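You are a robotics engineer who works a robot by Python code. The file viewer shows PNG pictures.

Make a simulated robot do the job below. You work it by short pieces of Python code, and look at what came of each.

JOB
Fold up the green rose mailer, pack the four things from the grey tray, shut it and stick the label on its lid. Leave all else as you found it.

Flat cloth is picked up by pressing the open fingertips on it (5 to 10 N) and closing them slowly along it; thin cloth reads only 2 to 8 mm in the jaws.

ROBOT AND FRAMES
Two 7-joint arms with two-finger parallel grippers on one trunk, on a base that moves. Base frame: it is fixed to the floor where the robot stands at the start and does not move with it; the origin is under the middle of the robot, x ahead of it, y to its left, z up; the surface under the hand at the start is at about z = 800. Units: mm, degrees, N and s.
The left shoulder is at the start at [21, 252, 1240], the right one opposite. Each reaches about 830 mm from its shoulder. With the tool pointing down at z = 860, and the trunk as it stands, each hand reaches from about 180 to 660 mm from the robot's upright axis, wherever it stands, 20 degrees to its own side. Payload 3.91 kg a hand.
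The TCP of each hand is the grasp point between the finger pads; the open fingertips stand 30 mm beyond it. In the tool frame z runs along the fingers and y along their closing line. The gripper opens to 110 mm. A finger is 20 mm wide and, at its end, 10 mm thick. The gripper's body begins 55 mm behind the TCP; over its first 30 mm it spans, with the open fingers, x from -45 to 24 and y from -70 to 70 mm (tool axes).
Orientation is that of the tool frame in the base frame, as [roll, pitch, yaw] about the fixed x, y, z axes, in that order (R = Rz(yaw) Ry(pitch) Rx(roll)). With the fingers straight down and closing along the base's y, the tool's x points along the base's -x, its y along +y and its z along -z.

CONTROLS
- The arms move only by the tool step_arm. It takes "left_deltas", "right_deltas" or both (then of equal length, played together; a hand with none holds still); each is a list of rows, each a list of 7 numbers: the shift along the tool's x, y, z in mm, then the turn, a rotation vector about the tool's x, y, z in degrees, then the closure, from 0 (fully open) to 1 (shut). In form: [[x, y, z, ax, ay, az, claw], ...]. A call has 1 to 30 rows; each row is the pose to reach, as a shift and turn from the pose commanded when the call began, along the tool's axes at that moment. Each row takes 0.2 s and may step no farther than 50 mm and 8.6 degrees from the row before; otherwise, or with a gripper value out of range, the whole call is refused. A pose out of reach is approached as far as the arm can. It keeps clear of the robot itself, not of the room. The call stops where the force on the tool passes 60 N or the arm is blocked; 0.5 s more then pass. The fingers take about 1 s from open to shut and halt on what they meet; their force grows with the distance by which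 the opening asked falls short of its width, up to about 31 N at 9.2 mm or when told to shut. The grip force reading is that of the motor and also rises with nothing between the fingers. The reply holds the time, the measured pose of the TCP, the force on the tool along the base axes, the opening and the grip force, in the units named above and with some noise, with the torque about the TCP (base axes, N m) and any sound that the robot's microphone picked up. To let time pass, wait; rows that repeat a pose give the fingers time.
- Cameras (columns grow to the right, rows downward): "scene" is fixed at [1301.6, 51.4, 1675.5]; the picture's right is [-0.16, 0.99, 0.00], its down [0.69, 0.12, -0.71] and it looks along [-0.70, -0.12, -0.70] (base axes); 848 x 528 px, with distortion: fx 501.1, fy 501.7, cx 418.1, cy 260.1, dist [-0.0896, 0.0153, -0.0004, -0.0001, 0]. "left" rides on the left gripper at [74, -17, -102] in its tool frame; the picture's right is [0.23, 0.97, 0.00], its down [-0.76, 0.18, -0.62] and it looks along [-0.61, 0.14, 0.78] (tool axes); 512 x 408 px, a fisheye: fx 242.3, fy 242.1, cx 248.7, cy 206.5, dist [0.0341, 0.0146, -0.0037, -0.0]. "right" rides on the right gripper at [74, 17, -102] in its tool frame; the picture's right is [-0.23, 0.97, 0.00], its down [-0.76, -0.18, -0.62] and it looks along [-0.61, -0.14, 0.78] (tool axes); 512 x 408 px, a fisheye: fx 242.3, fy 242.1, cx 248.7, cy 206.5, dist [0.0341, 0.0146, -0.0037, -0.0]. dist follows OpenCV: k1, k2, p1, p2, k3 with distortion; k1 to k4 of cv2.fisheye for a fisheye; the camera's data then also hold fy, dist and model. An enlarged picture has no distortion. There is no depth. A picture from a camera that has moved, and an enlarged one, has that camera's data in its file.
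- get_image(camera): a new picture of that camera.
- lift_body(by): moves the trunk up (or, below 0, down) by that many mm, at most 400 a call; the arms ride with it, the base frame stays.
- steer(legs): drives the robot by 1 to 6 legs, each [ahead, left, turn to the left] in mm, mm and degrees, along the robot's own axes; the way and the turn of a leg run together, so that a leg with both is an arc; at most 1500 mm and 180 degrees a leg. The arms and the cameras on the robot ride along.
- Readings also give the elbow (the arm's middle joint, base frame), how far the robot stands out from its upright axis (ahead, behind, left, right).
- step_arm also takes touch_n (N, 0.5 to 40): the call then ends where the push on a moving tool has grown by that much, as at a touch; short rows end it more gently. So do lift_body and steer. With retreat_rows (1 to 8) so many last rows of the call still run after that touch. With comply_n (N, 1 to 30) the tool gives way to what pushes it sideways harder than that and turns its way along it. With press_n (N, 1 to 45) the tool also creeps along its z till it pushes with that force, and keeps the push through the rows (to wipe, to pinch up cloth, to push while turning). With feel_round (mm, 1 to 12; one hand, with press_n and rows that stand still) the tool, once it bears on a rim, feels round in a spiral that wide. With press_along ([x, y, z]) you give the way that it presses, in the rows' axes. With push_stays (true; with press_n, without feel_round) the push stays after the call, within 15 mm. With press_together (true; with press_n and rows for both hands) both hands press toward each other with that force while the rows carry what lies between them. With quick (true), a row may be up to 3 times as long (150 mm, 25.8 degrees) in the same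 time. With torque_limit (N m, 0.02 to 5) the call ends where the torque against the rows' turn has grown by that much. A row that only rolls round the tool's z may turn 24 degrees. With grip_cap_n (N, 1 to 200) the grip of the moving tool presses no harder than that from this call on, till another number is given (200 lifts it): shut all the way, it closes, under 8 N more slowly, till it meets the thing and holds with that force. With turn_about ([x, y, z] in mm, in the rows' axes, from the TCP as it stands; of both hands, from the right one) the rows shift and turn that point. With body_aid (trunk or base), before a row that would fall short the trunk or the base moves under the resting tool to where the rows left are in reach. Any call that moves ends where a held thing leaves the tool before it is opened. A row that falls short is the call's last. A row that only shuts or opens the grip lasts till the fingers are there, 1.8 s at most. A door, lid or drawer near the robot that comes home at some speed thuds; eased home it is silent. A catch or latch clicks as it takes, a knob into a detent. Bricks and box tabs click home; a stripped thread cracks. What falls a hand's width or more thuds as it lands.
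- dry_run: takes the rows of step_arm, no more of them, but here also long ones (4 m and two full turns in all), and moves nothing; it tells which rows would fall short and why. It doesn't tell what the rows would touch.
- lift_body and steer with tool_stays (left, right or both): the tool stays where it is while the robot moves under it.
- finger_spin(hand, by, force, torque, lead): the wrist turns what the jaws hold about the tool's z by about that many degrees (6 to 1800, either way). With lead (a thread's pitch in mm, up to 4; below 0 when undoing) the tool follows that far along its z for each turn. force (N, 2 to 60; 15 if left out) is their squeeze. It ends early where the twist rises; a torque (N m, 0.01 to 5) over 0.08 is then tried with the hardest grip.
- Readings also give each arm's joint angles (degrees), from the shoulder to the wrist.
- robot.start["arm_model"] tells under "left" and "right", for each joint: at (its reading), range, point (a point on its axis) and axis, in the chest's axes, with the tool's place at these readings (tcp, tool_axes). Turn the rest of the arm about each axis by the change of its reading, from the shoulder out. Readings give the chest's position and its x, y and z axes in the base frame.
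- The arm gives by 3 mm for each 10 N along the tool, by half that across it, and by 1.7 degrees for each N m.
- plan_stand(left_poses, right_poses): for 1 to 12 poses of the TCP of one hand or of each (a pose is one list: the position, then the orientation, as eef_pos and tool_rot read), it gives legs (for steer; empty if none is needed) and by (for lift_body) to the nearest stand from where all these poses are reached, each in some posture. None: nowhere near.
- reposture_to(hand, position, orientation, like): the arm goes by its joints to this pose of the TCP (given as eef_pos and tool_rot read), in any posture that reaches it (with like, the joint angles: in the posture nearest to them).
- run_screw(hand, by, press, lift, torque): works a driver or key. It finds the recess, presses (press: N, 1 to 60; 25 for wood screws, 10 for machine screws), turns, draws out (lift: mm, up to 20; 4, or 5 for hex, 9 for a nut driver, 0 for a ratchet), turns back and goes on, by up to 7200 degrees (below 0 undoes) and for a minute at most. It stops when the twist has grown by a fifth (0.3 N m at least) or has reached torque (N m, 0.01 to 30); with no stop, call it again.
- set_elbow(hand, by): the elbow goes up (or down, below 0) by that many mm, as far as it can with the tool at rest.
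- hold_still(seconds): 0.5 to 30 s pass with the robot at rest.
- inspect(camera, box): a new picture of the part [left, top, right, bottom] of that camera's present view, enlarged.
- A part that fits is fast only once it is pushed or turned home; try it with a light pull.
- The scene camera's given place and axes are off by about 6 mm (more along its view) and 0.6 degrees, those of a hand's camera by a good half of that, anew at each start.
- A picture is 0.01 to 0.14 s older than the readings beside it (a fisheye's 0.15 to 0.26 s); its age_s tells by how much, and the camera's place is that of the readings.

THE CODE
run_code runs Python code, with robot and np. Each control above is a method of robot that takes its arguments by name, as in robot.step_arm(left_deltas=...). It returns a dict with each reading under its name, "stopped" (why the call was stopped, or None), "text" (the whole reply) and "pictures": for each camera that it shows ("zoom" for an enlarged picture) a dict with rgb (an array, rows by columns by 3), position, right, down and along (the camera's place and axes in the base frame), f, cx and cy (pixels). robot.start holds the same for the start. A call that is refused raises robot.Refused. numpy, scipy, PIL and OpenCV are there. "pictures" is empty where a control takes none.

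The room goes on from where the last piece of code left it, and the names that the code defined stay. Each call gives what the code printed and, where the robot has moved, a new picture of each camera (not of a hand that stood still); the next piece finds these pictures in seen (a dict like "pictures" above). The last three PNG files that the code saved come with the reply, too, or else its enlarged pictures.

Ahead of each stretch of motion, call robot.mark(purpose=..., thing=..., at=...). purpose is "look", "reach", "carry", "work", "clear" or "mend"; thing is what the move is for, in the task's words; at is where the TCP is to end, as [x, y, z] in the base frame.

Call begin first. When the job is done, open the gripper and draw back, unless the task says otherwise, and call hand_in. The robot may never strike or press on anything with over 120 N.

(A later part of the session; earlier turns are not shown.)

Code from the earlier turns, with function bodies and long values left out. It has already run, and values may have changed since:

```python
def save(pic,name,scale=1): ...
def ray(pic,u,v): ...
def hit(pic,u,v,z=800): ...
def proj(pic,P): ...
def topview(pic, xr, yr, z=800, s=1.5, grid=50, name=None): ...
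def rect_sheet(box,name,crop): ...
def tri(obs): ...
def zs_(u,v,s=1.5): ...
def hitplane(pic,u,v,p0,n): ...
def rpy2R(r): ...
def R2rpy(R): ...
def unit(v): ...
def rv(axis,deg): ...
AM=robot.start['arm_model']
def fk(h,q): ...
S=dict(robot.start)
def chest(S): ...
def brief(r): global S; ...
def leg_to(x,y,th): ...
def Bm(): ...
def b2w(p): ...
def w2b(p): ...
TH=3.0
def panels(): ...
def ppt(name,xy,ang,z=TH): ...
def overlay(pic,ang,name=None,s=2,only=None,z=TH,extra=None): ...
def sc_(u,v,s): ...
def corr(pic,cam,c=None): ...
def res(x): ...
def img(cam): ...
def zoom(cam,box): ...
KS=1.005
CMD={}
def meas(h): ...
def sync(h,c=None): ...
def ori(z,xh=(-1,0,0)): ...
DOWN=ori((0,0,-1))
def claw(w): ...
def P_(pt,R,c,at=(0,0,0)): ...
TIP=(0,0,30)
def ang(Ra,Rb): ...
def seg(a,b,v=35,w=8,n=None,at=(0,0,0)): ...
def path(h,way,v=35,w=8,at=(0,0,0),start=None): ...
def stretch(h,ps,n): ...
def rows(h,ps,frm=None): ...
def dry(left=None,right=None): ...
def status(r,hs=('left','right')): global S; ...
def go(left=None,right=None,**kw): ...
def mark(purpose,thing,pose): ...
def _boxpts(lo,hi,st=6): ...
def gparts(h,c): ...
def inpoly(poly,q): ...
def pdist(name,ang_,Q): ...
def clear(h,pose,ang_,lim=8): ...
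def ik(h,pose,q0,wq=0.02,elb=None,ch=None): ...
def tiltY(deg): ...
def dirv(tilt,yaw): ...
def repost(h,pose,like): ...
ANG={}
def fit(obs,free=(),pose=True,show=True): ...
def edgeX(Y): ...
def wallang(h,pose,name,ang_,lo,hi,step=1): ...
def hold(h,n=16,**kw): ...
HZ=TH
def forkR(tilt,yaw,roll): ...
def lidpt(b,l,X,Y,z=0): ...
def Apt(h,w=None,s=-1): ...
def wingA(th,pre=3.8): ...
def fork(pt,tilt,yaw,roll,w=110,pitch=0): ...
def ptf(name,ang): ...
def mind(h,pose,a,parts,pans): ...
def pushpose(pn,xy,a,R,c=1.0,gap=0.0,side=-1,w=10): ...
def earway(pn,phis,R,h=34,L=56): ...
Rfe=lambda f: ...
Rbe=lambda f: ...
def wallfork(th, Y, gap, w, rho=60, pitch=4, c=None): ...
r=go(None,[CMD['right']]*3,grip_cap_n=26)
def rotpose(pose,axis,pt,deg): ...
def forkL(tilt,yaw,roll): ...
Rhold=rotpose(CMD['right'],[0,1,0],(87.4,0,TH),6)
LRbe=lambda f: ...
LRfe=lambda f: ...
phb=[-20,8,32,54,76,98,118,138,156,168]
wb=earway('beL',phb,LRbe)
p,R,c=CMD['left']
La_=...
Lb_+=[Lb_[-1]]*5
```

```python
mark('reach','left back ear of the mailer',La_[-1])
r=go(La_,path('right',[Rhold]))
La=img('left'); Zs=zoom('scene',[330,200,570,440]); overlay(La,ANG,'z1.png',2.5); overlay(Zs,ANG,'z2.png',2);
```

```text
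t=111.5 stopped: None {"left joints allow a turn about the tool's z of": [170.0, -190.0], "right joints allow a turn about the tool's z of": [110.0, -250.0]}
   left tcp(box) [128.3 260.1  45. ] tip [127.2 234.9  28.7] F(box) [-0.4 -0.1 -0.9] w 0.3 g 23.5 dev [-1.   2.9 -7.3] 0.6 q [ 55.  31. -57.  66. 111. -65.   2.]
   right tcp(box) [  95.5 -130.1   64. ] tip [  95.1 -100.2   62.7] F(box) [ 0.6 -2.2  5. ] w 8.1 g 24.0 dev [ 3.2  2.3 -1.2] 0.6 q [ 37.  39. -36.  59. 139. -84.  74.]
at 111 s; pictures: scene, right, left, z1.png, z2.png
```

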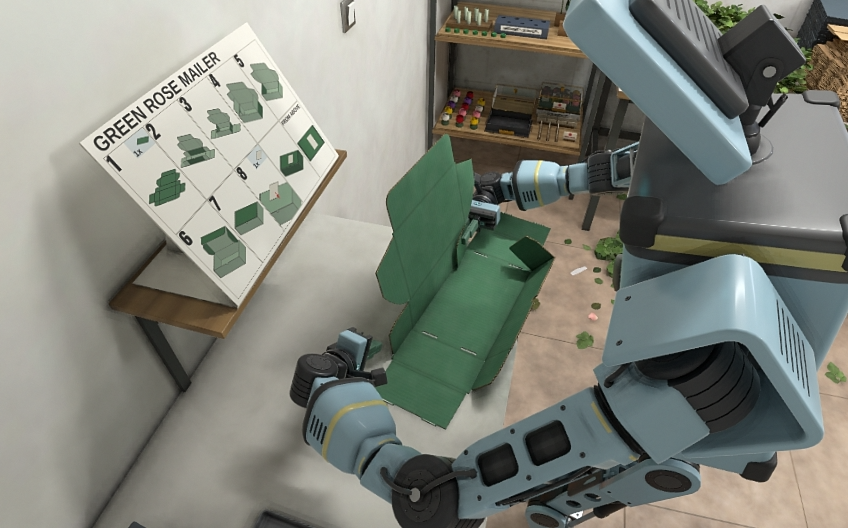

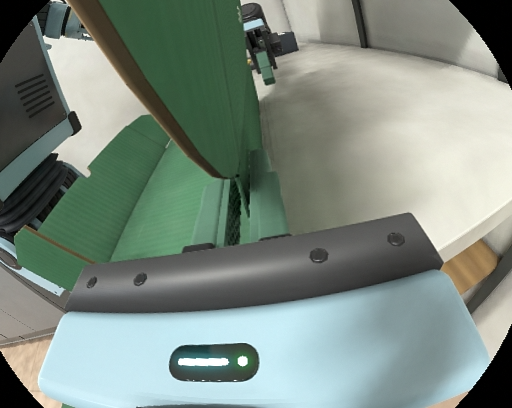

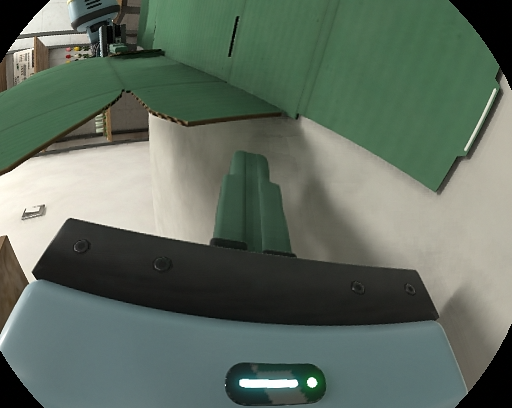

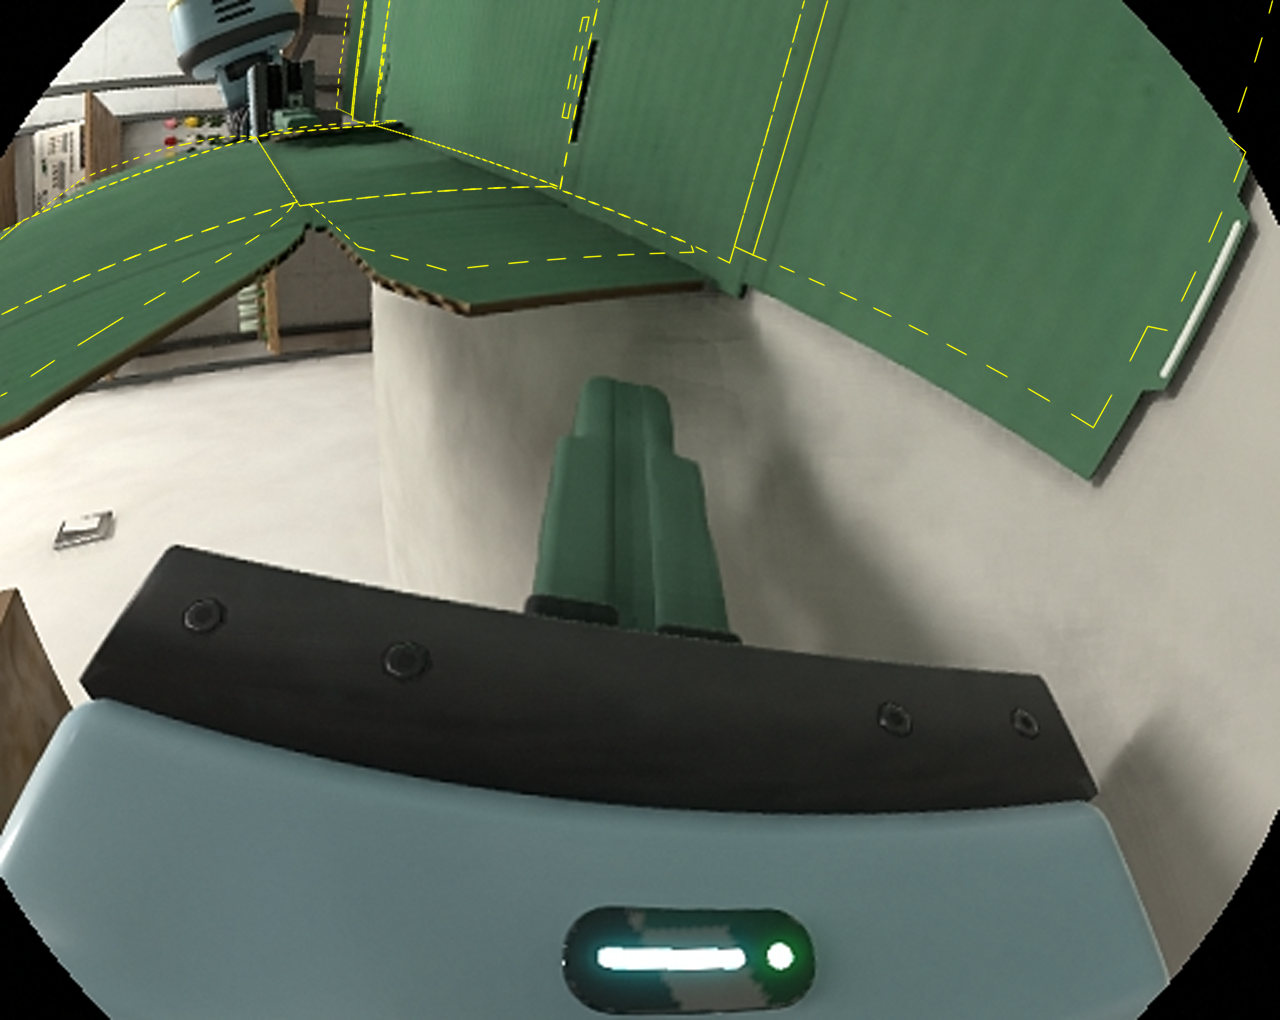

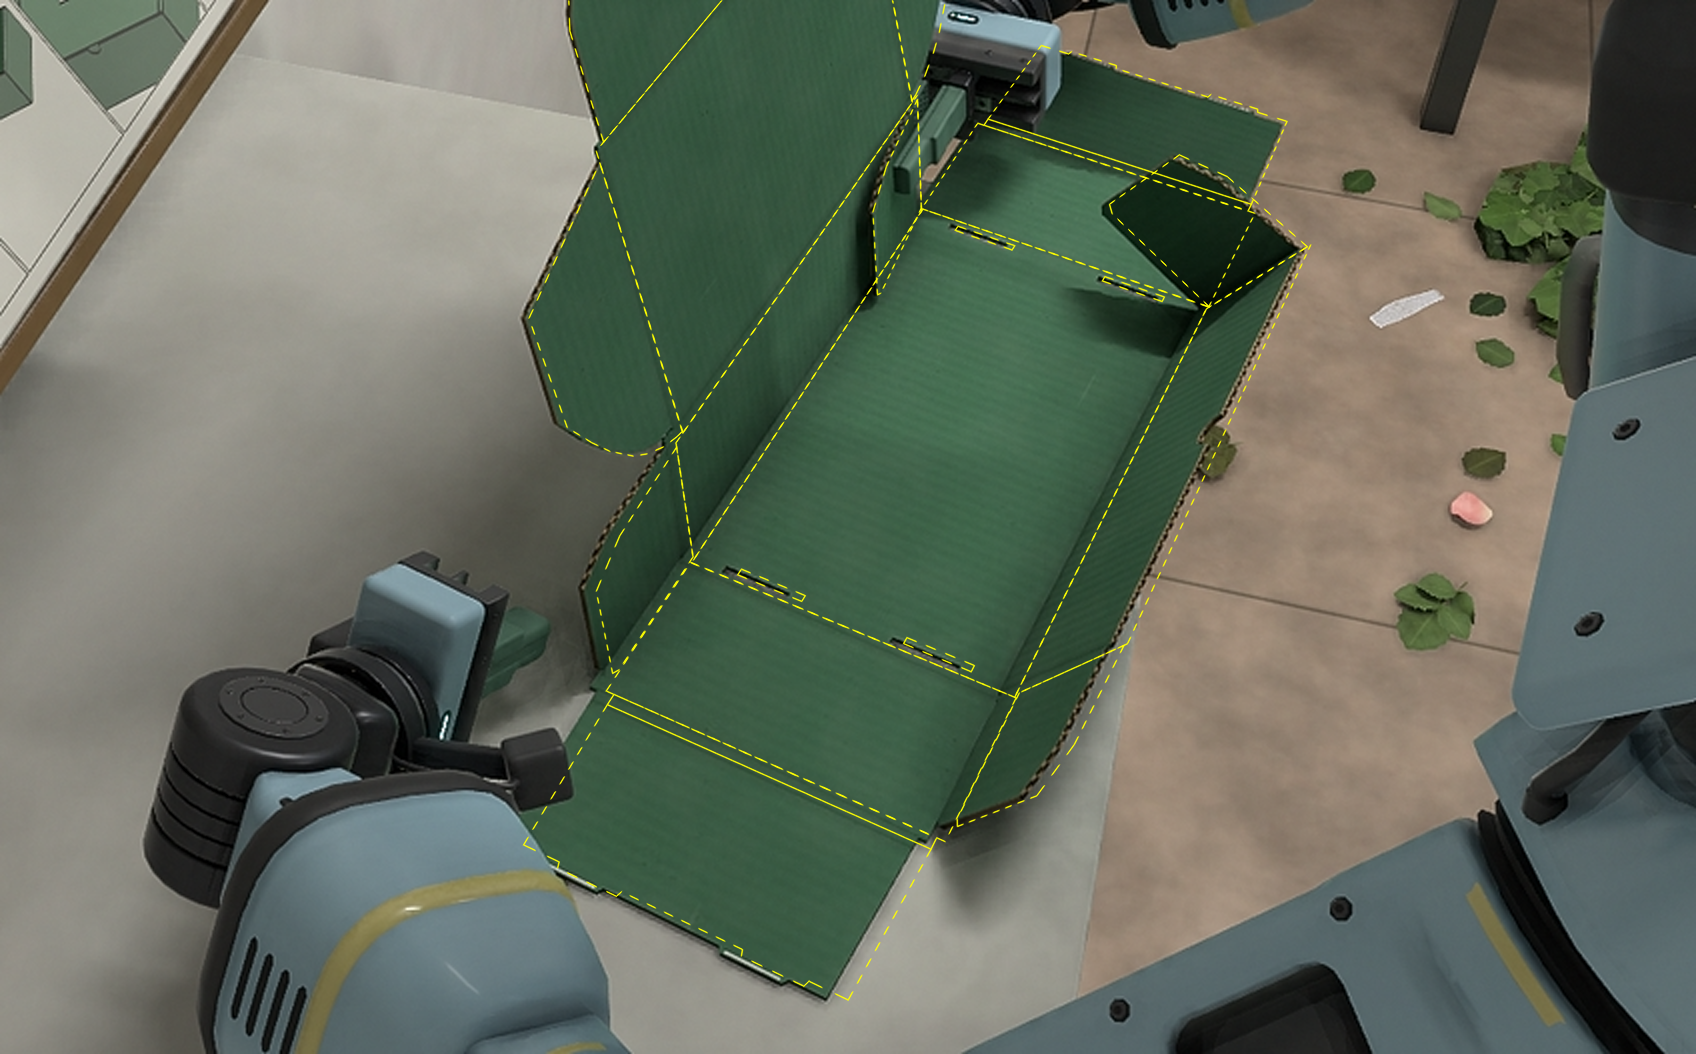

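```python
fit([(Zs,'iL',(-80.5,322),sc_(828,996,2)),(Zs,'oL',(87.7,233),sc_(590,688,2)),(Zs,'base',(45.25,140.5),sc_(757,582,2)),(Zs,'base',(-45.25,140.5),sc_(925,653,2)),(Zs,'base',(45.25,-140.5),sc_(980,236,2)),(Zs,'base',(-45.25,-140.5),sc_(1129,290,2)),(Zs,'iR',(-80.5,-322),sc_(1283,123,2)),(Zs,'front',(-171,-144.5),sc_(1303,249,2)),(Zs,'beL',(154.5,226.5),sc_(584,586,2)),(Zs,'lid',(342,137.5),sc_(595,150,2)),
(La,'iL',(80.5,322),sc_(1092,479,2.5)),(La,'oL',(87.7,233),sc_(739,297,2.5)),(La,'base',(45.25,140.5),sc_(584,92,2.5)),(La,'beL',(154.5,226.5),sc_(468,304,2.5))],free=['back','front','lid'])
r=robot.hold_still(seconds=0.5); status(r); sync('left')
wb=earway('beL',phb,LRbe)
Lb_=path('left',wb,v=24); Lb_+=[Lb_[-1]]*6; d=dry(Lb_)
if 'every row' in d['text']:
    mark('work','left back ear of the mailer',Lb_[-1])
    r=go(Lb_); print(np.array(r['left_mean force'])@Bm())
    ANG['beL']=162
    La=img('left'); Ra=img('right'); overlay(La,ANG,'z1.png',2.5); overlay(Ra,ANG,'z2.png',2.5);
```

```text
shift [4.6 3.3] dyaw -0.61 {'back': np.float64(84.9), 'front': np.float64(56.5), 'lid': np.float64(-7.0)} res mm [1.7 0.4 1.1 1.1 2.2 2.1 0.8 0.1 1.8 0.5 2.2 3.1 4.2 4.4]
t=112.0 stopped: None {'left_mean force': [-0.53, 0.62, 0.25], 'right_mean force': [-1.11, -0.36, 6.67]}
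   left tcp(box) [122.6 258.1  46.2] tip [121.7 233.   29.9] F(box) [-0.1 -0.1  0.5] w 0.3 g 24.0 dev [ 0.6  3.  -6.1] 0.5 q [ 55.  31. -57.  66. 111. -65.   2.]
   right tcp(box) [  92.3 -132.5   64. ] tip [  91.6 -102.5   62.7] F(box) [ 0.  -1.3  6.8] w 8.1 g 24.0 dev [ 3.2  2.4 -1.2] 0.6 q [ 36.  39. -36.  59. 139. -83.  74.]
DRY: every row is in reach
t=116.2 stopped: None {'left_mean force': [0.32, 0.3, 0.17], 'right_mean force': [-0.35, -0.68, 2.99], "left joints allow a turn about the tool's z of": [360.0, -130.0]}
   left tcp(box) [ 50.5 117.1  56.1] tip [62.4 95.  39.7] F(box) [-1.4 -0.6  1.7] w 0.3 g 23.7 dev [-3.5  1.7  0.7] 0.2 q [ 40.  29. -62. 103.  47. -35.  79.]
[-0.4  0.2  0.2]
at 116 s; pictures: scene, left, z1.png, z2.png
```

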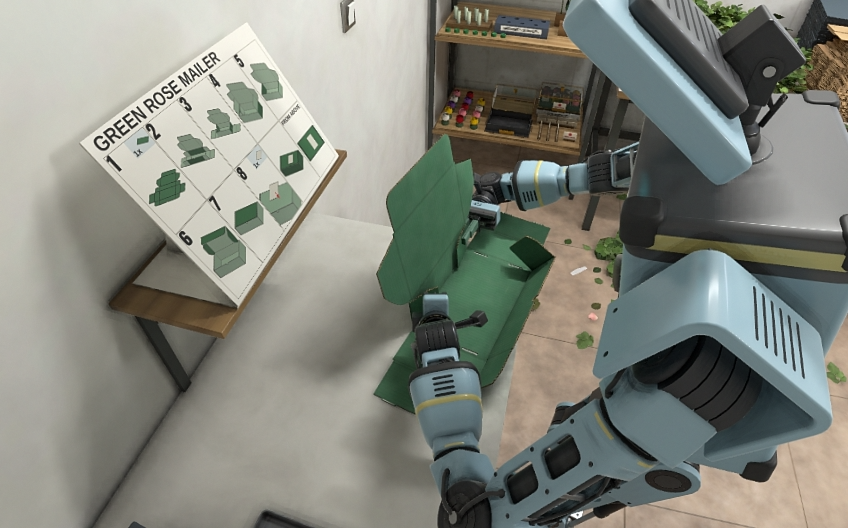

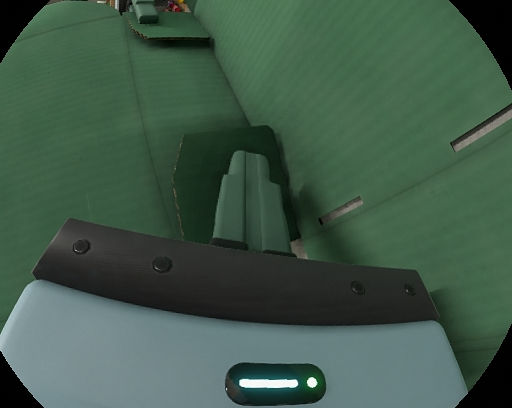

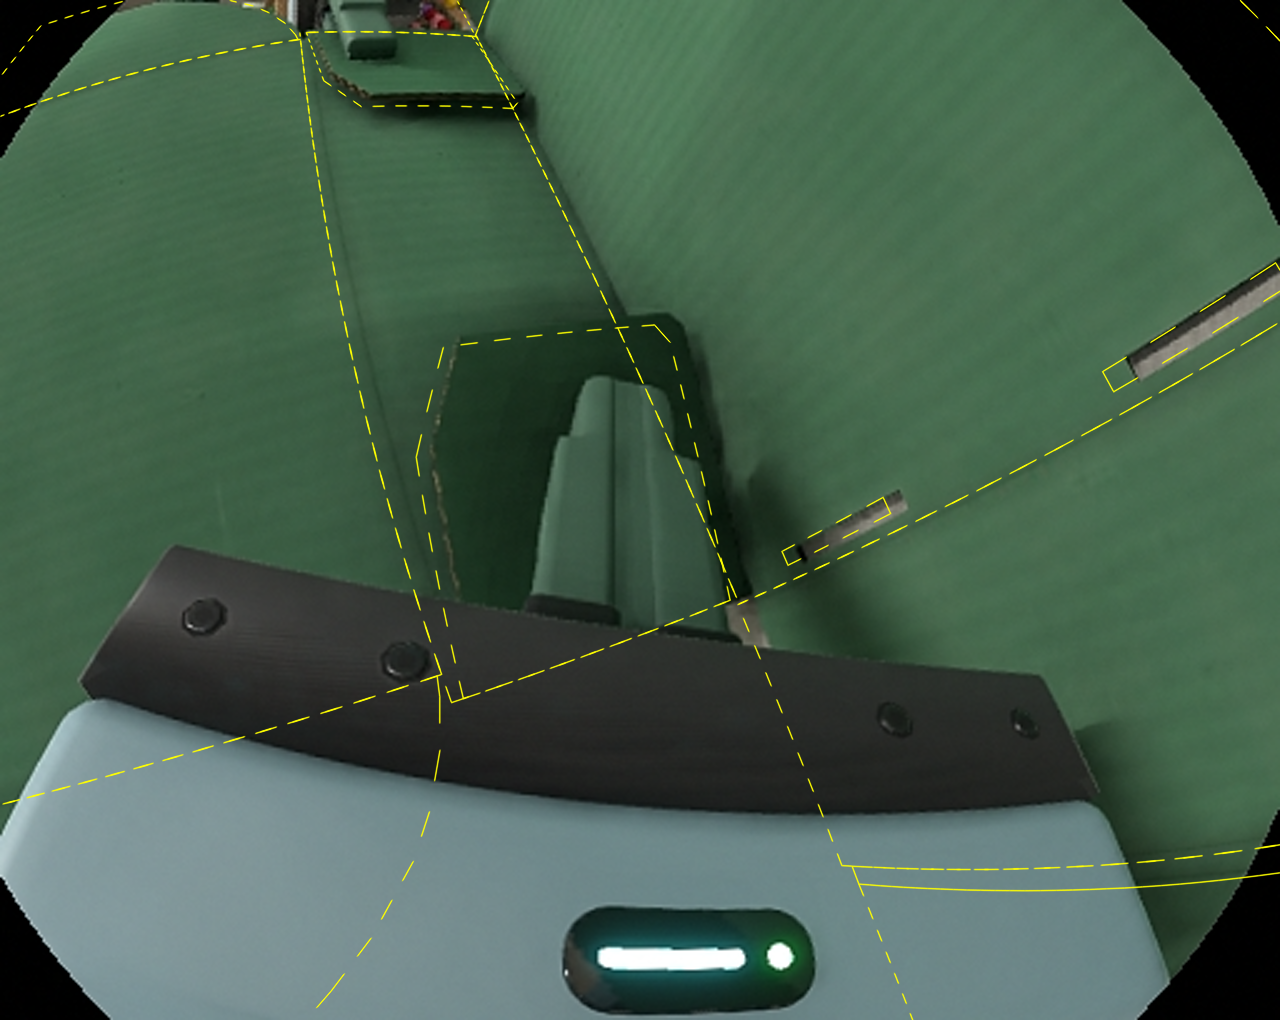

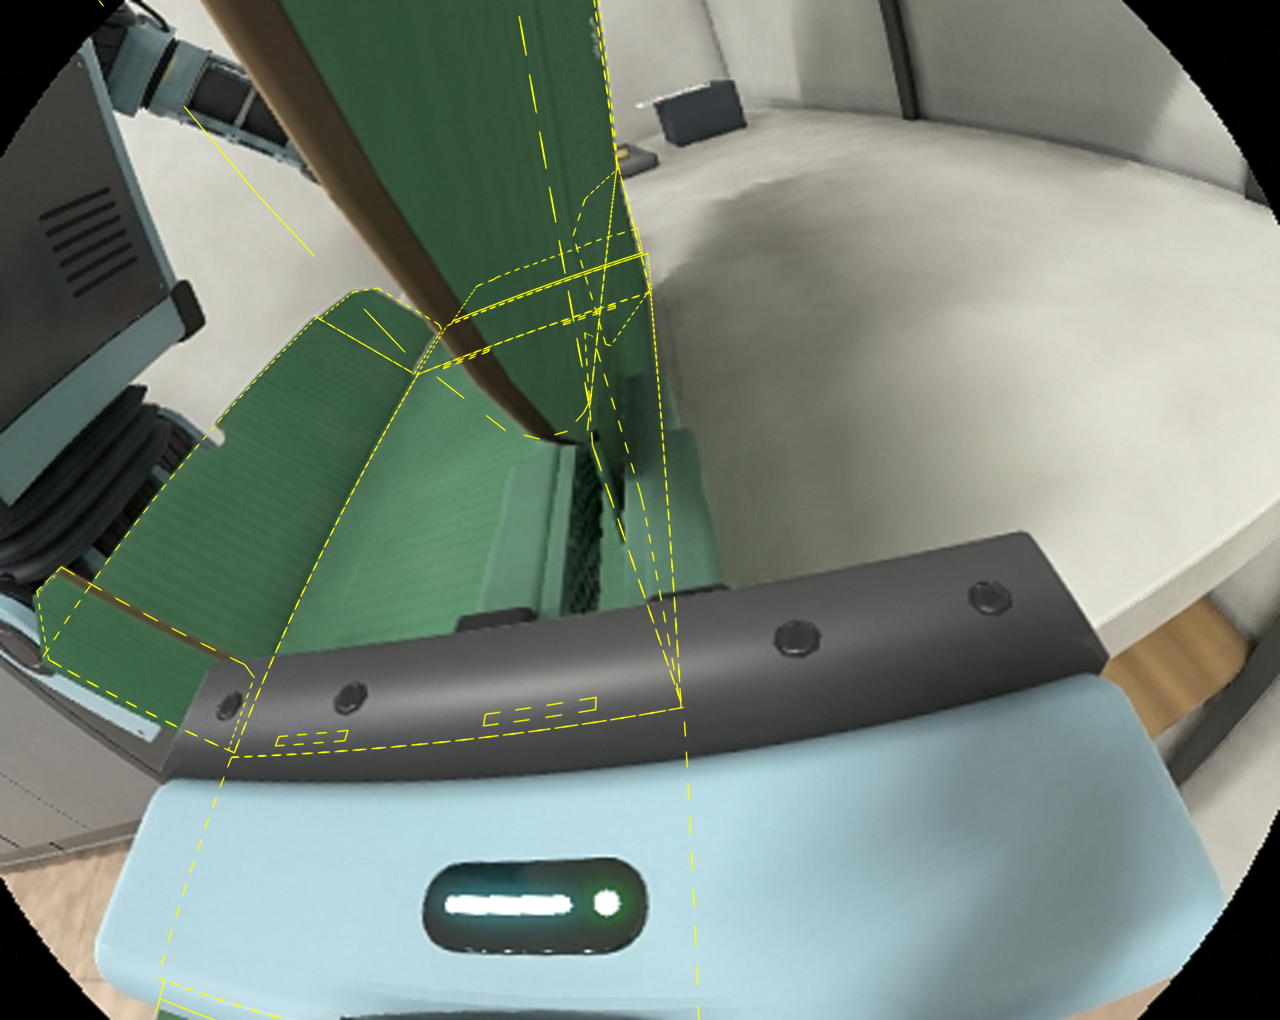

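```python
ANG['beL']=85
Lp=path('left',earway('beL',[135,105,75,50],LRbe),v=30)
Lp2=path('left',[P_((-10,235,62),forkL(58,-6,3),1,TIP),P_((-95,254,45),forkL(60,-13,12),1,TIP),P_((-146,238,28),LRfe(0),1,TIP)],v=36,start=Lp[-1])
phf=[-18,8,32,54,76,98,118,138,154,164]
wf=earway('feL',phf,LRfe,h=38)
print([clear('left',q,ANG,4) for q in Lp2])
for f,q in zip(phf,wf): print('f',f,w2b(q[0]+30*q[1][:,2]),clear('left',q,{**ANG,'feL':max(f,0)},8))
Lp3=path('left',wf,v=24,start=Lp2[-1]); Lp3+=[Lp3[-1]]*5
d=dry(Lp+Lp2+Lp3)
```

```text
[[], [], [], [], [], [], [], ['body-TABLE 2']]
f -18 [-134.6  193.9   17.3] ['f+-TABLE 6', 'body-TABLE 0']
f 8 [-115.4  202.9   30. ] ['f+-feL 5', 'f--feL 0', 'body-TABLE 4']
f 32 [-94.8 201.   43.7] ['f+-feL 6', 'f--feL 0']
f 54 [-77.2 189.   55.3] ['f+-feL 6', 'f--feL 0']
f 76 [-65.1 168.4  63.3] ['f+-feL 6', 'f--feL 0']
f 98 [-61.1 146.7  66. ] ['f+-feL 4', 'f--feL 0']
f 118 [-63.3 127.7  64.5] ['f+-feL 2', 'f--feL 0']
f 138 [-71.2 110.   59.3] ['f+-feL 0', 'f--feL 0']
f 154 [-78.5 100.4  54.5] ['f+-feL 0', 'f--feL 2']
f 164 [-84.1  95.3  50.7] ['f+-feL 0', 'f--feL 3']
DRY: every row is in reach
at 116 s; pictures: scene
```

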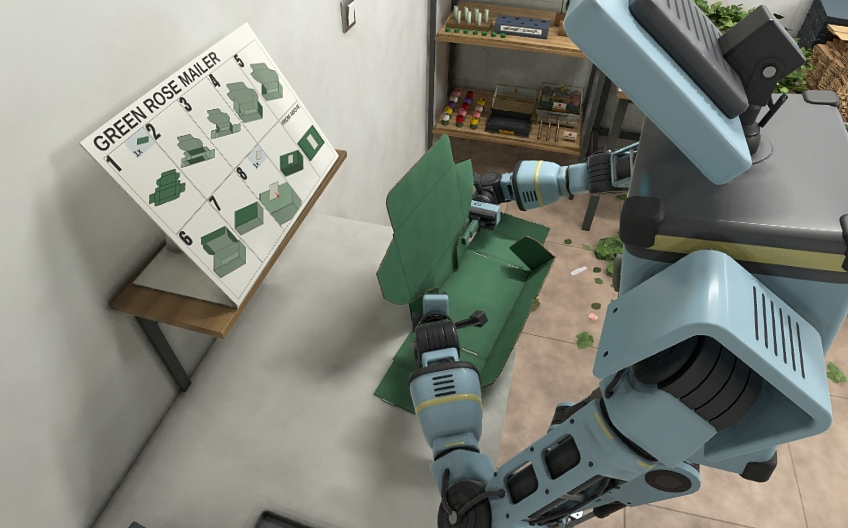

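```python
LRfe=lambda f: forkL(np.interp(f,[0,90],[50,58]),np.interp(f,[0,90,155],[-18,-5,0]),np.interp(f,[0,90,155],[15,8,0]))
Lp2=path('left',[P_((-10,235,66),forkL(55,-6,3),1,TIP),P_((-98,256,55),forkL(52,-15,12),1,TIP),P_((-152,236,34),LRfe(0),1,TIP)],v=36,start=Lp[-1])
wf=[earway('feL',[f],LRfe,h=np.interp(f,[0,90],[47,36]))[0] for f in phf]
cl=[clear('left',q,ANG,5) for q in Lp2+wf[:1]]; print(cl)
for f,q in zip(phf[:3],wf): print('f',f,w2b(q[0]+30*q[1][:,2]),clear('left',q,{**ANG,'feL':max(f,0)},10))
Lp3=path('left',wf,v=24,start=Lp2[-1]); Lp3+=[Lp3[-1]]*5
d=dry(Lp+Lp2+Lp3)
if 'every row' in d['text'] and not any(cl):
    mark('reach','left front ear of the mailer',Lp2[-1]); r=go(Lp+Lp2)
    mark('work','left front ear of the mailer',Lp3[-1]); r=go(Lp3)
    ANG['feL']=160
    La=img('left'); Zs=zoom('scene',[330,200,570,440]); overlay(La,ANG,'z1.png',2.5); overlay(Zs,ANG,'z2.png',2);
```

```text
[[], [], [], [], [], [], [], [], []]
f -18 [-139.5  193.9   24.9] []
f 8 [-120.1  203.    36.6] ['f+-feL 5', 'f--feL 0']
f 32 [-97.9 201.2  47.7] ['f+-feL 7', 'f--feL 0']
DRY: every row is in reach
t=119.5 stopped: None {"left joints allow a turn about the tool's z of": [340.0, -170.0]}
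   left tcp(box) [-162.6  258.6   53.7] tip [-150.7  236.7   36.9] F(box) [ 1.   1.2 -0.1] w 0.3 g 23.6 dev [1.3 0.7 2.9] 0.1 q [  1.  64. -50. 134.  28. -18.  69.]
t=123.5 stopped: None {'left_mean force': [0.62, -0.88, 0.09], 'right_mean force': [-0.56, 0.24, 4.25], "left joints allow a turn about the tool's z of": [360.0, -130.0]}
   left tcp(box) [-82.7 120.6  65.6] tip [-82.6  95.1  49.7] F(box) [1.2 0.9 0.9] w 0.3 g 23.4 dev [ 0.5 -0.1  0.7] 0.5 q [ 43.  40. -74. 115.  75. -36.  47.]
at 124 s; pictures: scene, left, z1.png, z2.png
```

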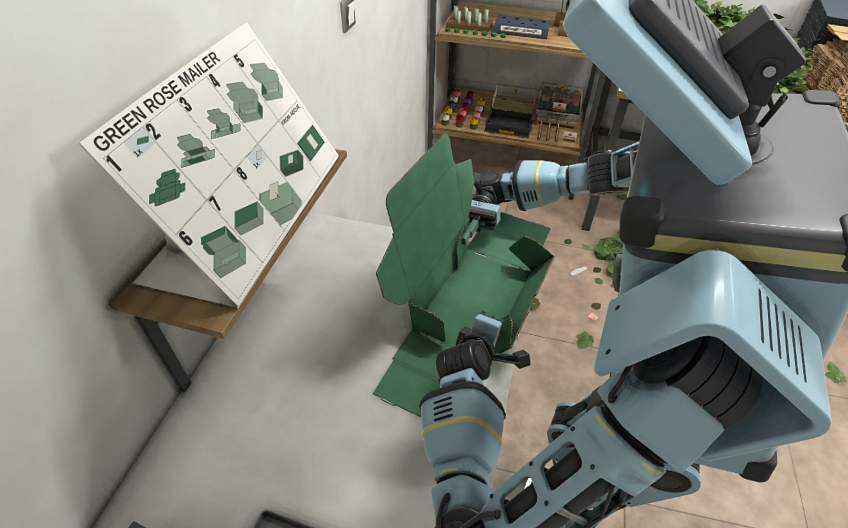

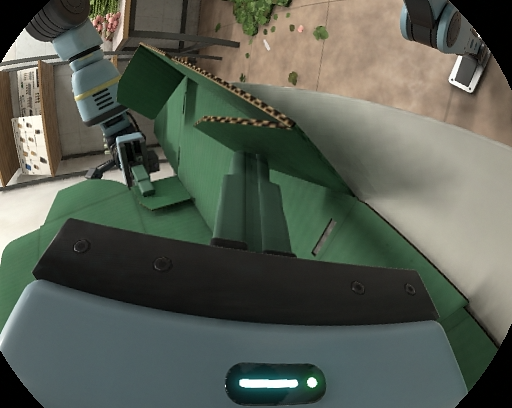

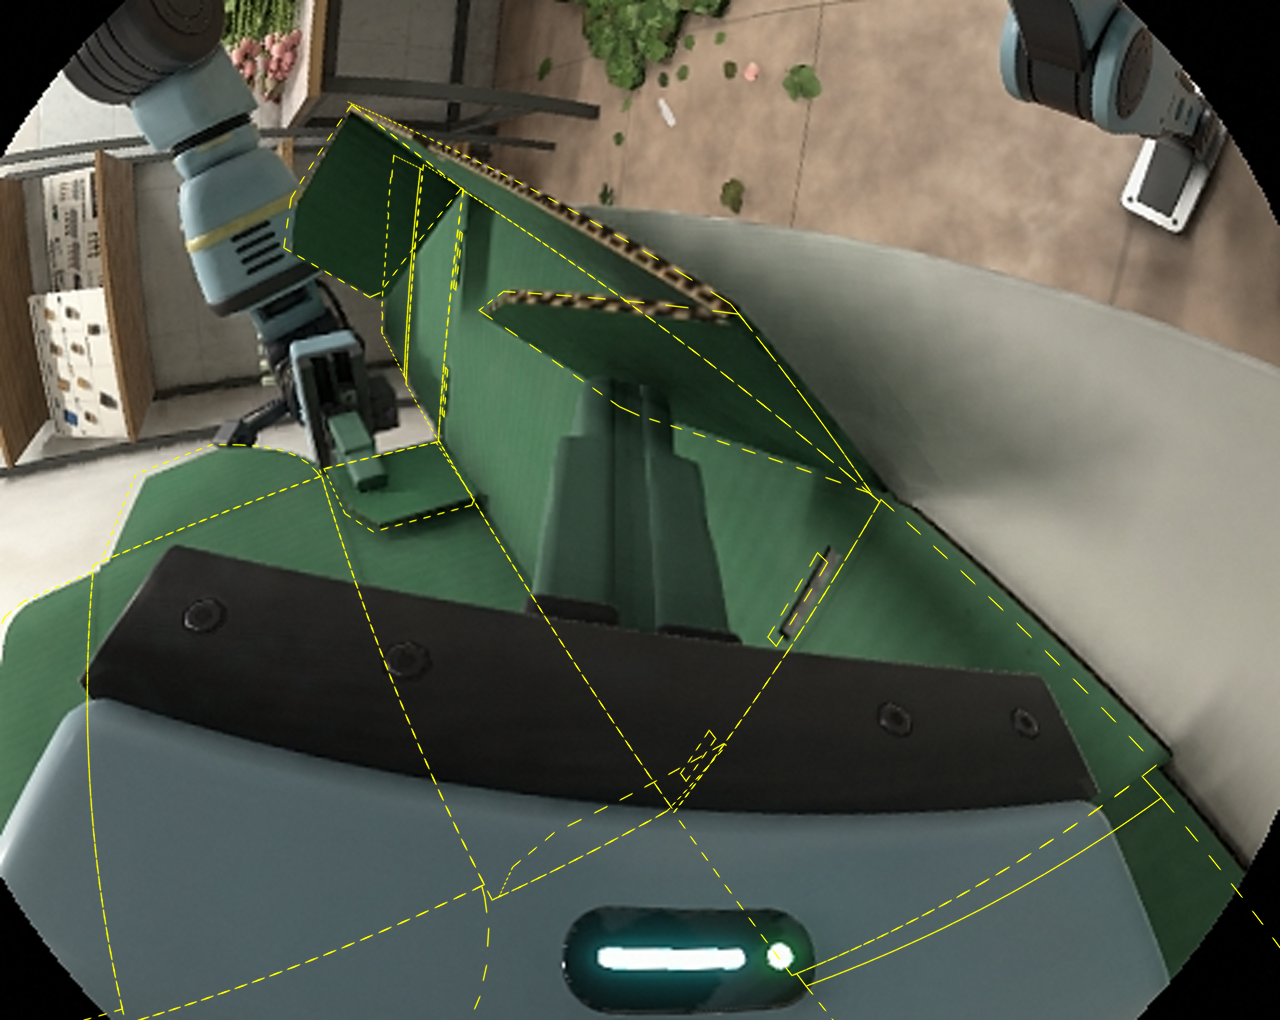

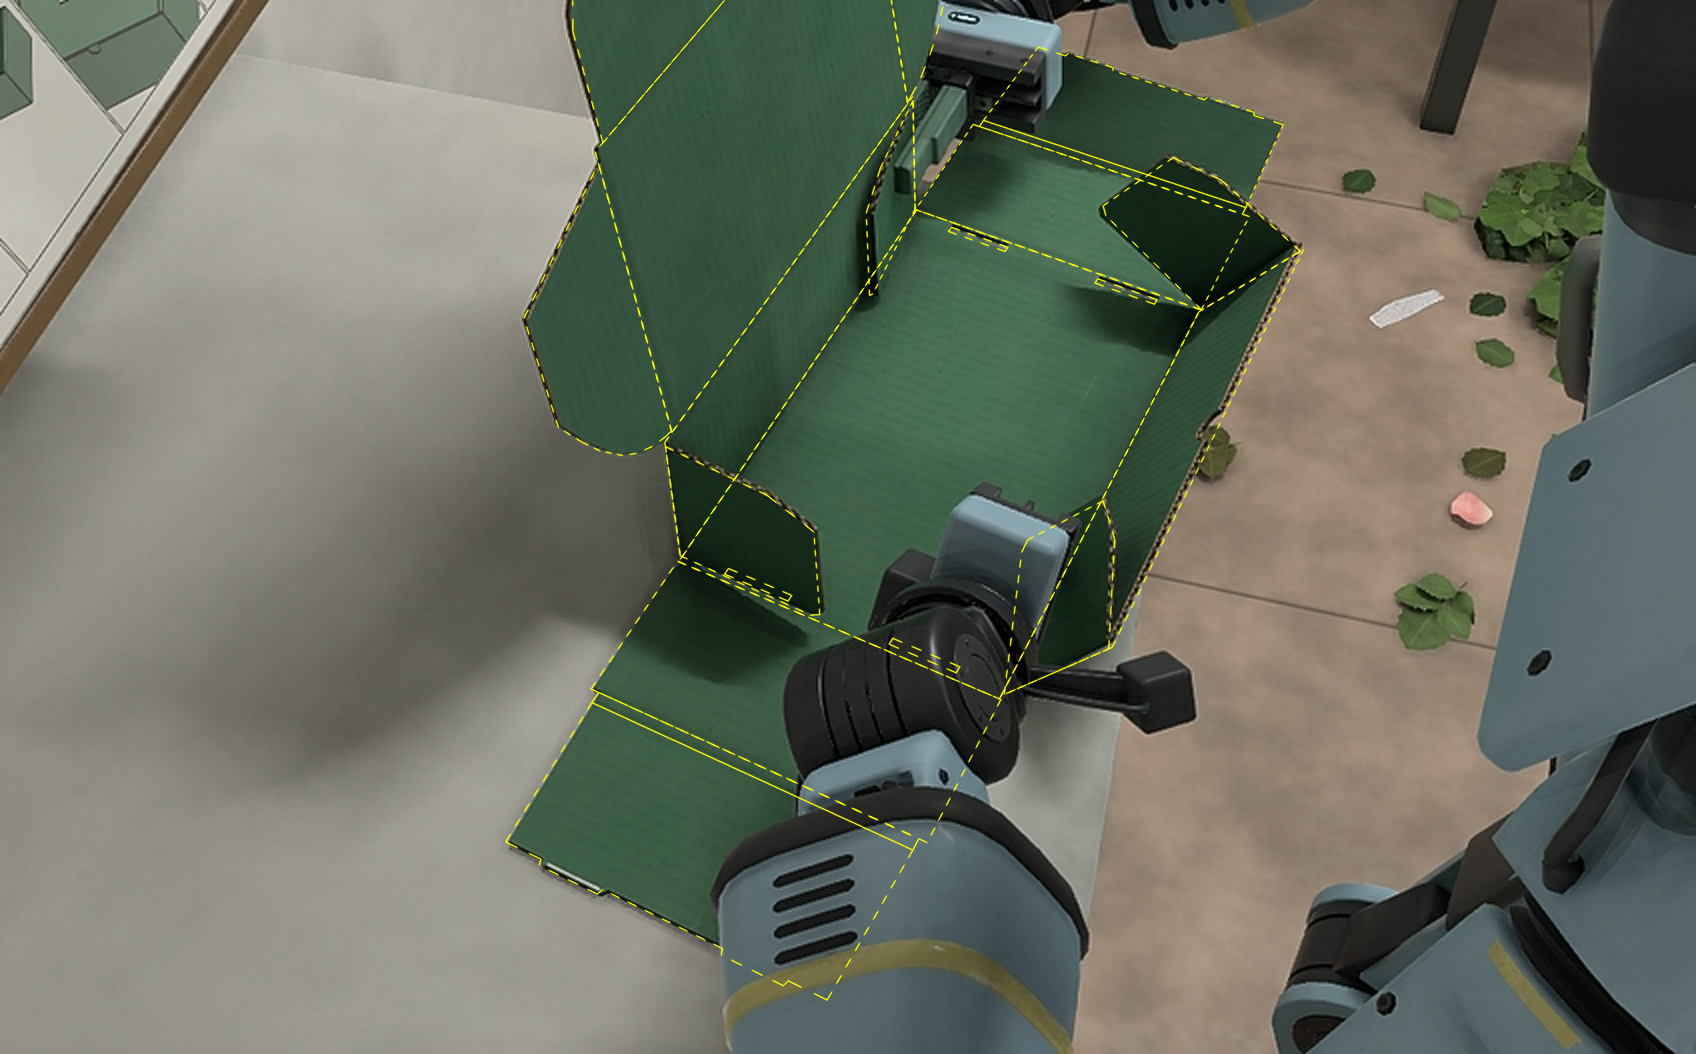

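```python
import inspect as _i
ps=img('scene'); pl=img('left'); pr=img('right')
save(ps,'z1.png',2) if False else None
```

```text
at 124 s; pictures: none, as the robot has not moved
```

```python
zs=zoom('scene',[250,150,600,400]) if False else None
overlay(ps,ANG,'z1.png',2); overlay(pl,ANG,'z2.png',2); overlay(pr,ANG,'z3.png',2)
for h in ('left','right'):
    p,R=meas(h); print(h,w2b(p),Bm().T@R)
print(HZ,TH,KS)
```

```text
left [-82.7 120.6  65.6] [[-1.   0.   0. ]
 [ 0.   0.5 -0.8]
 [-0.  -0.8 -0.5]]
right [  91.5 -132.5   63.7] [[ 0.1  1.  -0. ]
 [ 0.   0.   1. ]
 [ 1.  -0.1 -0. ]]
3.0 3.0 1.005
at 124 s; pictures: z1.png, z2.png, z3.png
```

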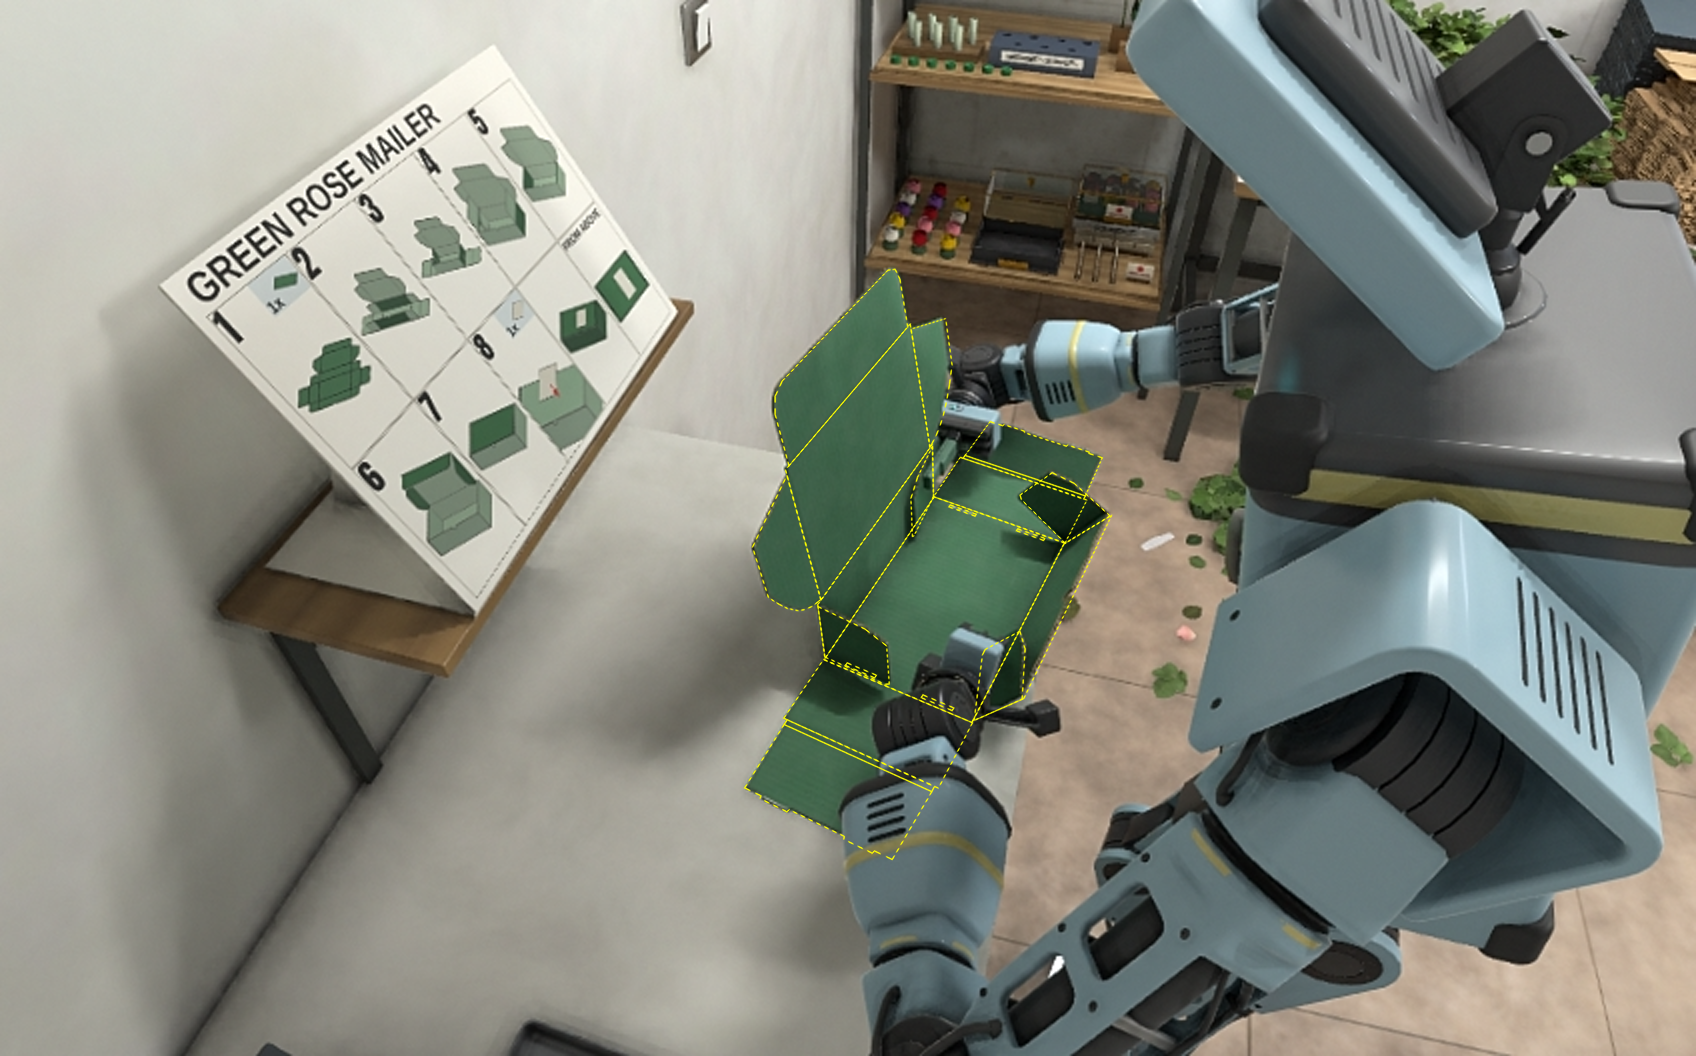

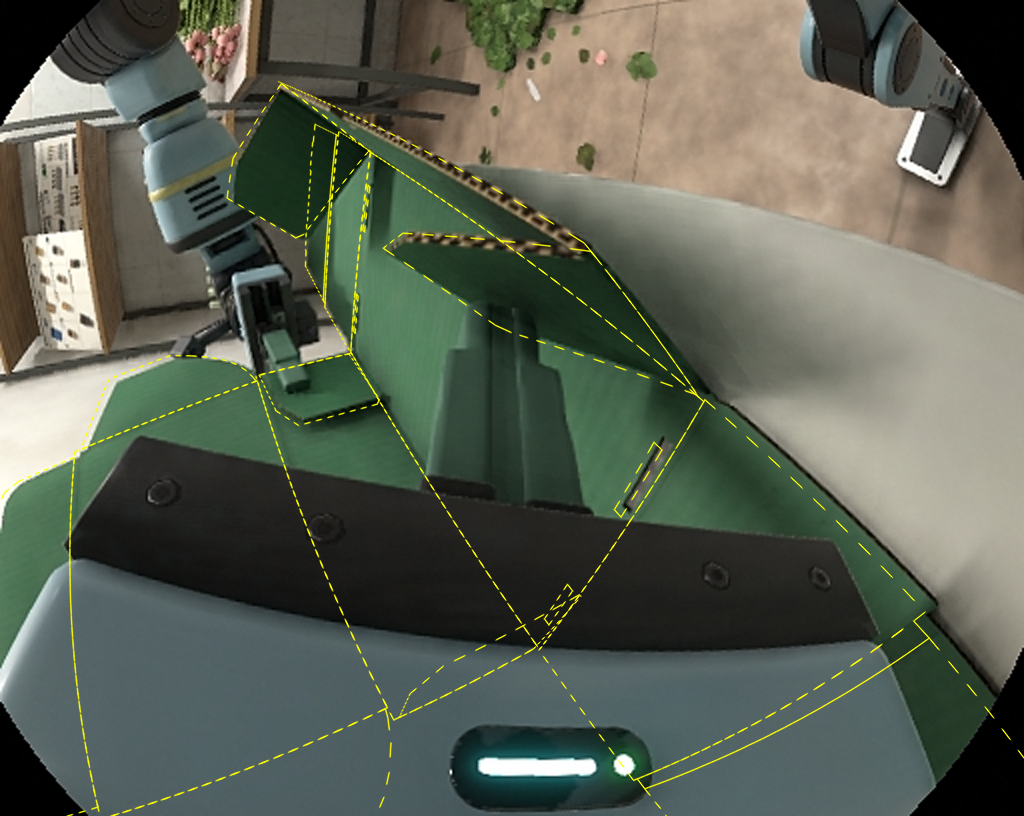

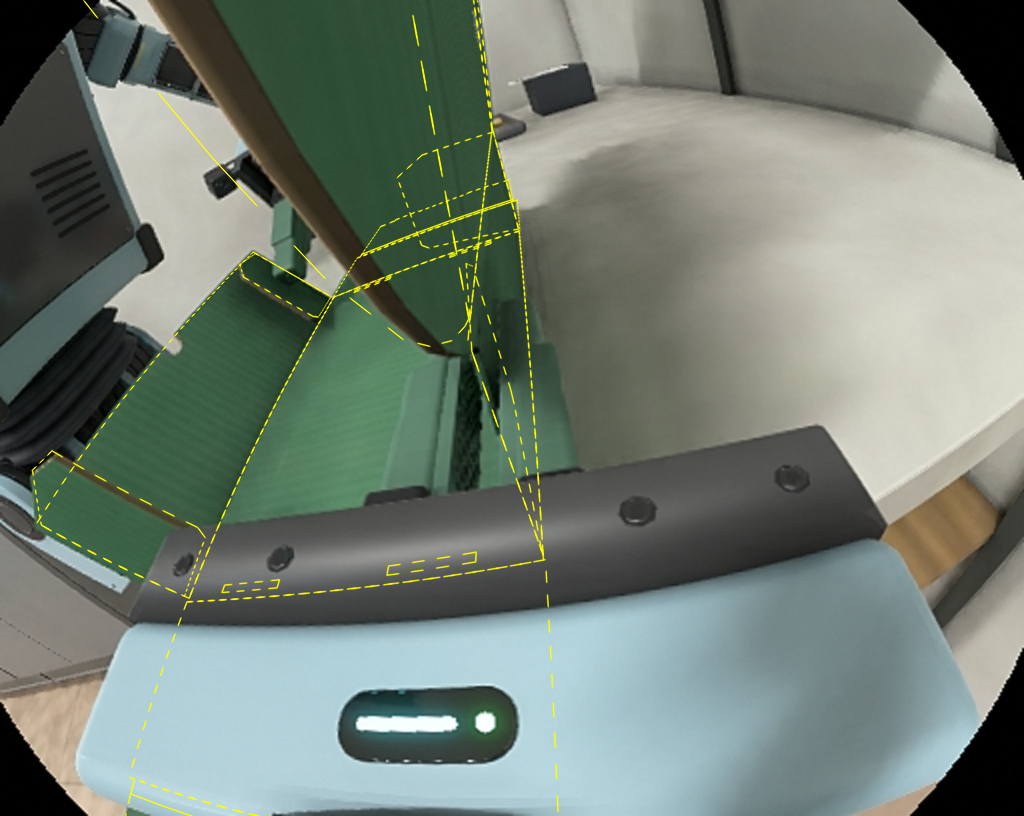

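```python
np.set_printoptions(precision=2,suppress=True)
cp,cR=chest(S); print('chest',w2b(cp)); print(AM['left']['range'])
print('shoulder',w2b(cp+cR@fk('left',S['left_joint angles'])[2][1]),'wrist',w2b(cp+cR@fk('left',S['left_joint angles'])[2][5]))
print(LRfe)
def TL(dip,psi,roll):
    "left tool pointing right(-Y), dipped by dip, yawed toward +X by psi; roll 0: camera toward -X, 90: camera up"
    R=rv([1,0,0],-(90-dip))@DOWN
    R=R@rv([0,0,1],-roll)
    return rv([0,0,1],psi)@R
print(TL(25,0,0)); print(TL(25,0,90)); print(TL(0,30,45))
q=S['left_joint angles']
for nm,ps in [('pre',P_((-40,345,14),TL(25,10,85),1,TIP)),('in',P_((-40,300,14),TL(25,10,85),1,TIP)),('45',P_((-45,245,100),TL(20,15,65),1,TIP)),('70',P_((-55,175,128),TL(10,30,45),1,TIP)),('F1',P_((-92,151,89),TL(10,35,45),0,TIP))]:
    q,e,el=ik('left',ps,q); print(nm,np.round(q),round(e,1),el)
```

```text
chest [-362.44  102.7   444.  ]
[[-66.0, 170.0], [-23.0, 147.0], [-147.0, 147.0], [2.0, 144.0], [-164.0, 164.0], [-115.0, 115.0], [-172.0, 172.0]]
shoulder [-358.54  355.42  439.7 ] wrist [-83.17 281.99 165.46]
<function <lambda> at 0x7fc77ab9dda0>
[[-1.    0.    0.  ]
 [ 0.    0.42 -0.91]
 [ 0.   -0.91 -0.42]]
[[-0.   -1.    0.  ]
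 [-0.42  0.   -0.91]
 [ 0.91 -0.   -0.42]]
[[-0.61 -0.61  0.5 ]
 [-0.35 -0.35 -0.87]
 [ 0.71 -0.71 -0.  ]]
pre [ 25.  62. -51.  95. 136. -47.  68.] 0.0 [-317.39  640.34  269.96]
in [ 28.  59. -55. 100. 131. -41.  74.] 0.0 [-308.01  631.05  257.6 ]
45 [ 27.  62. -53. 118. 123. -27.  71.] 0.0 [-314.17  642.26  274.06]
70 [ 29.  57. -68. 128. 116.   5.  55.] 0.0 [-306.67  623.79  247.42]
F1 [ 20.  52. -70. 126. 109.  14.  51.] 0.0 [-334.33  600.39  213.68]
at 124 s; pictures: none, as the robot has not moved
```

```python
ew=earway('feL',[140,110,80],LRfe)
for p in ew: print(w2b(p[0]+30*p[1][:,2]))
Rin=TL(25,8,85)
wayL=[p+(30,) for p in ew]+[P_((-55,215,72),TL(30,0,22),1,TIP)+(45,),P_((-45,300,80),TL(28,4,55),1,TIP)+(45,),P_((-42,346,55),TL(26,7,75),1,TIP)+(40,),P_((-40,346,16),Rin,1,TIP)+(22,)]
pl_=path('left',wayL,w=8.4,at=TIP); print(len(pl_))
R0=CMD['right']; print(w2b(R0[0]),R0[2], w2b(meas('right')[0]))
Rt=rotpose(R0,[1,0,0],(0,-147,0),6)
print(w2b(Rt[0]))
n=len(pl_)
pr_=[R0]*(n-7)+[rotpose(R0,[1,0,0],(0,-147,0),6*s) for s in (0.1,0.25,0.45,0.65,0.85,1,1)]
for i,p in enumerate(pl_):
    print(i,w2b(p[0]+30*p[1][:,2]),clear('left',p,{**ANG,'feL':86},8))
print(clear('right',Rt,ANG,8))
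d=dry(pl_,pr_)
```

```text
[-69.98 108.59  55.3 ]
[-59.45 135.56  62.27]
[-61.6  164.28  60.85]
17
[  89.09 -134.83   65.24] 1.0 [  91.47 -132.53   63.7 ]
[  89.09 -141.72   66.15]
0 [-69.98 108.59  55.3 ] ['f+-feL 0', 'f--feL 0']
1 [-59.45 135.56  62.27] ['f+-feL 0', 'f--feL 0']
2 [-61.6  164.28  60.85] ['f--feL 6']
3 [-59.95 176.96  63.64] []
4 [-58.3  189.64  66.42] []
5 [-56.65 202.32  69.21] []
6 [-55. 215.  72.] []
7 [-53.  232.   73.6] []
8 [-51.  249.   75.2] []
9 [-49.  266.   76.8] []
10 [-47.  283.   78.4] []
11 [-45. 300.  80.] []
12 [-44.   315.33  71.67] []
13 [-43.   330.67  63.33] []
14 [-42. 346.  55.] []
15 [-41.  346.   35.5] []
16 [-40. 346.  16.] ['f+-TABLE 6', 'f--TABLE 7']
['f+-back 0', 'f+-beR 0', 'f--back 4', 'f--beR 0']
DRY: every row is in reach
at 124 s; pictures: scene
```

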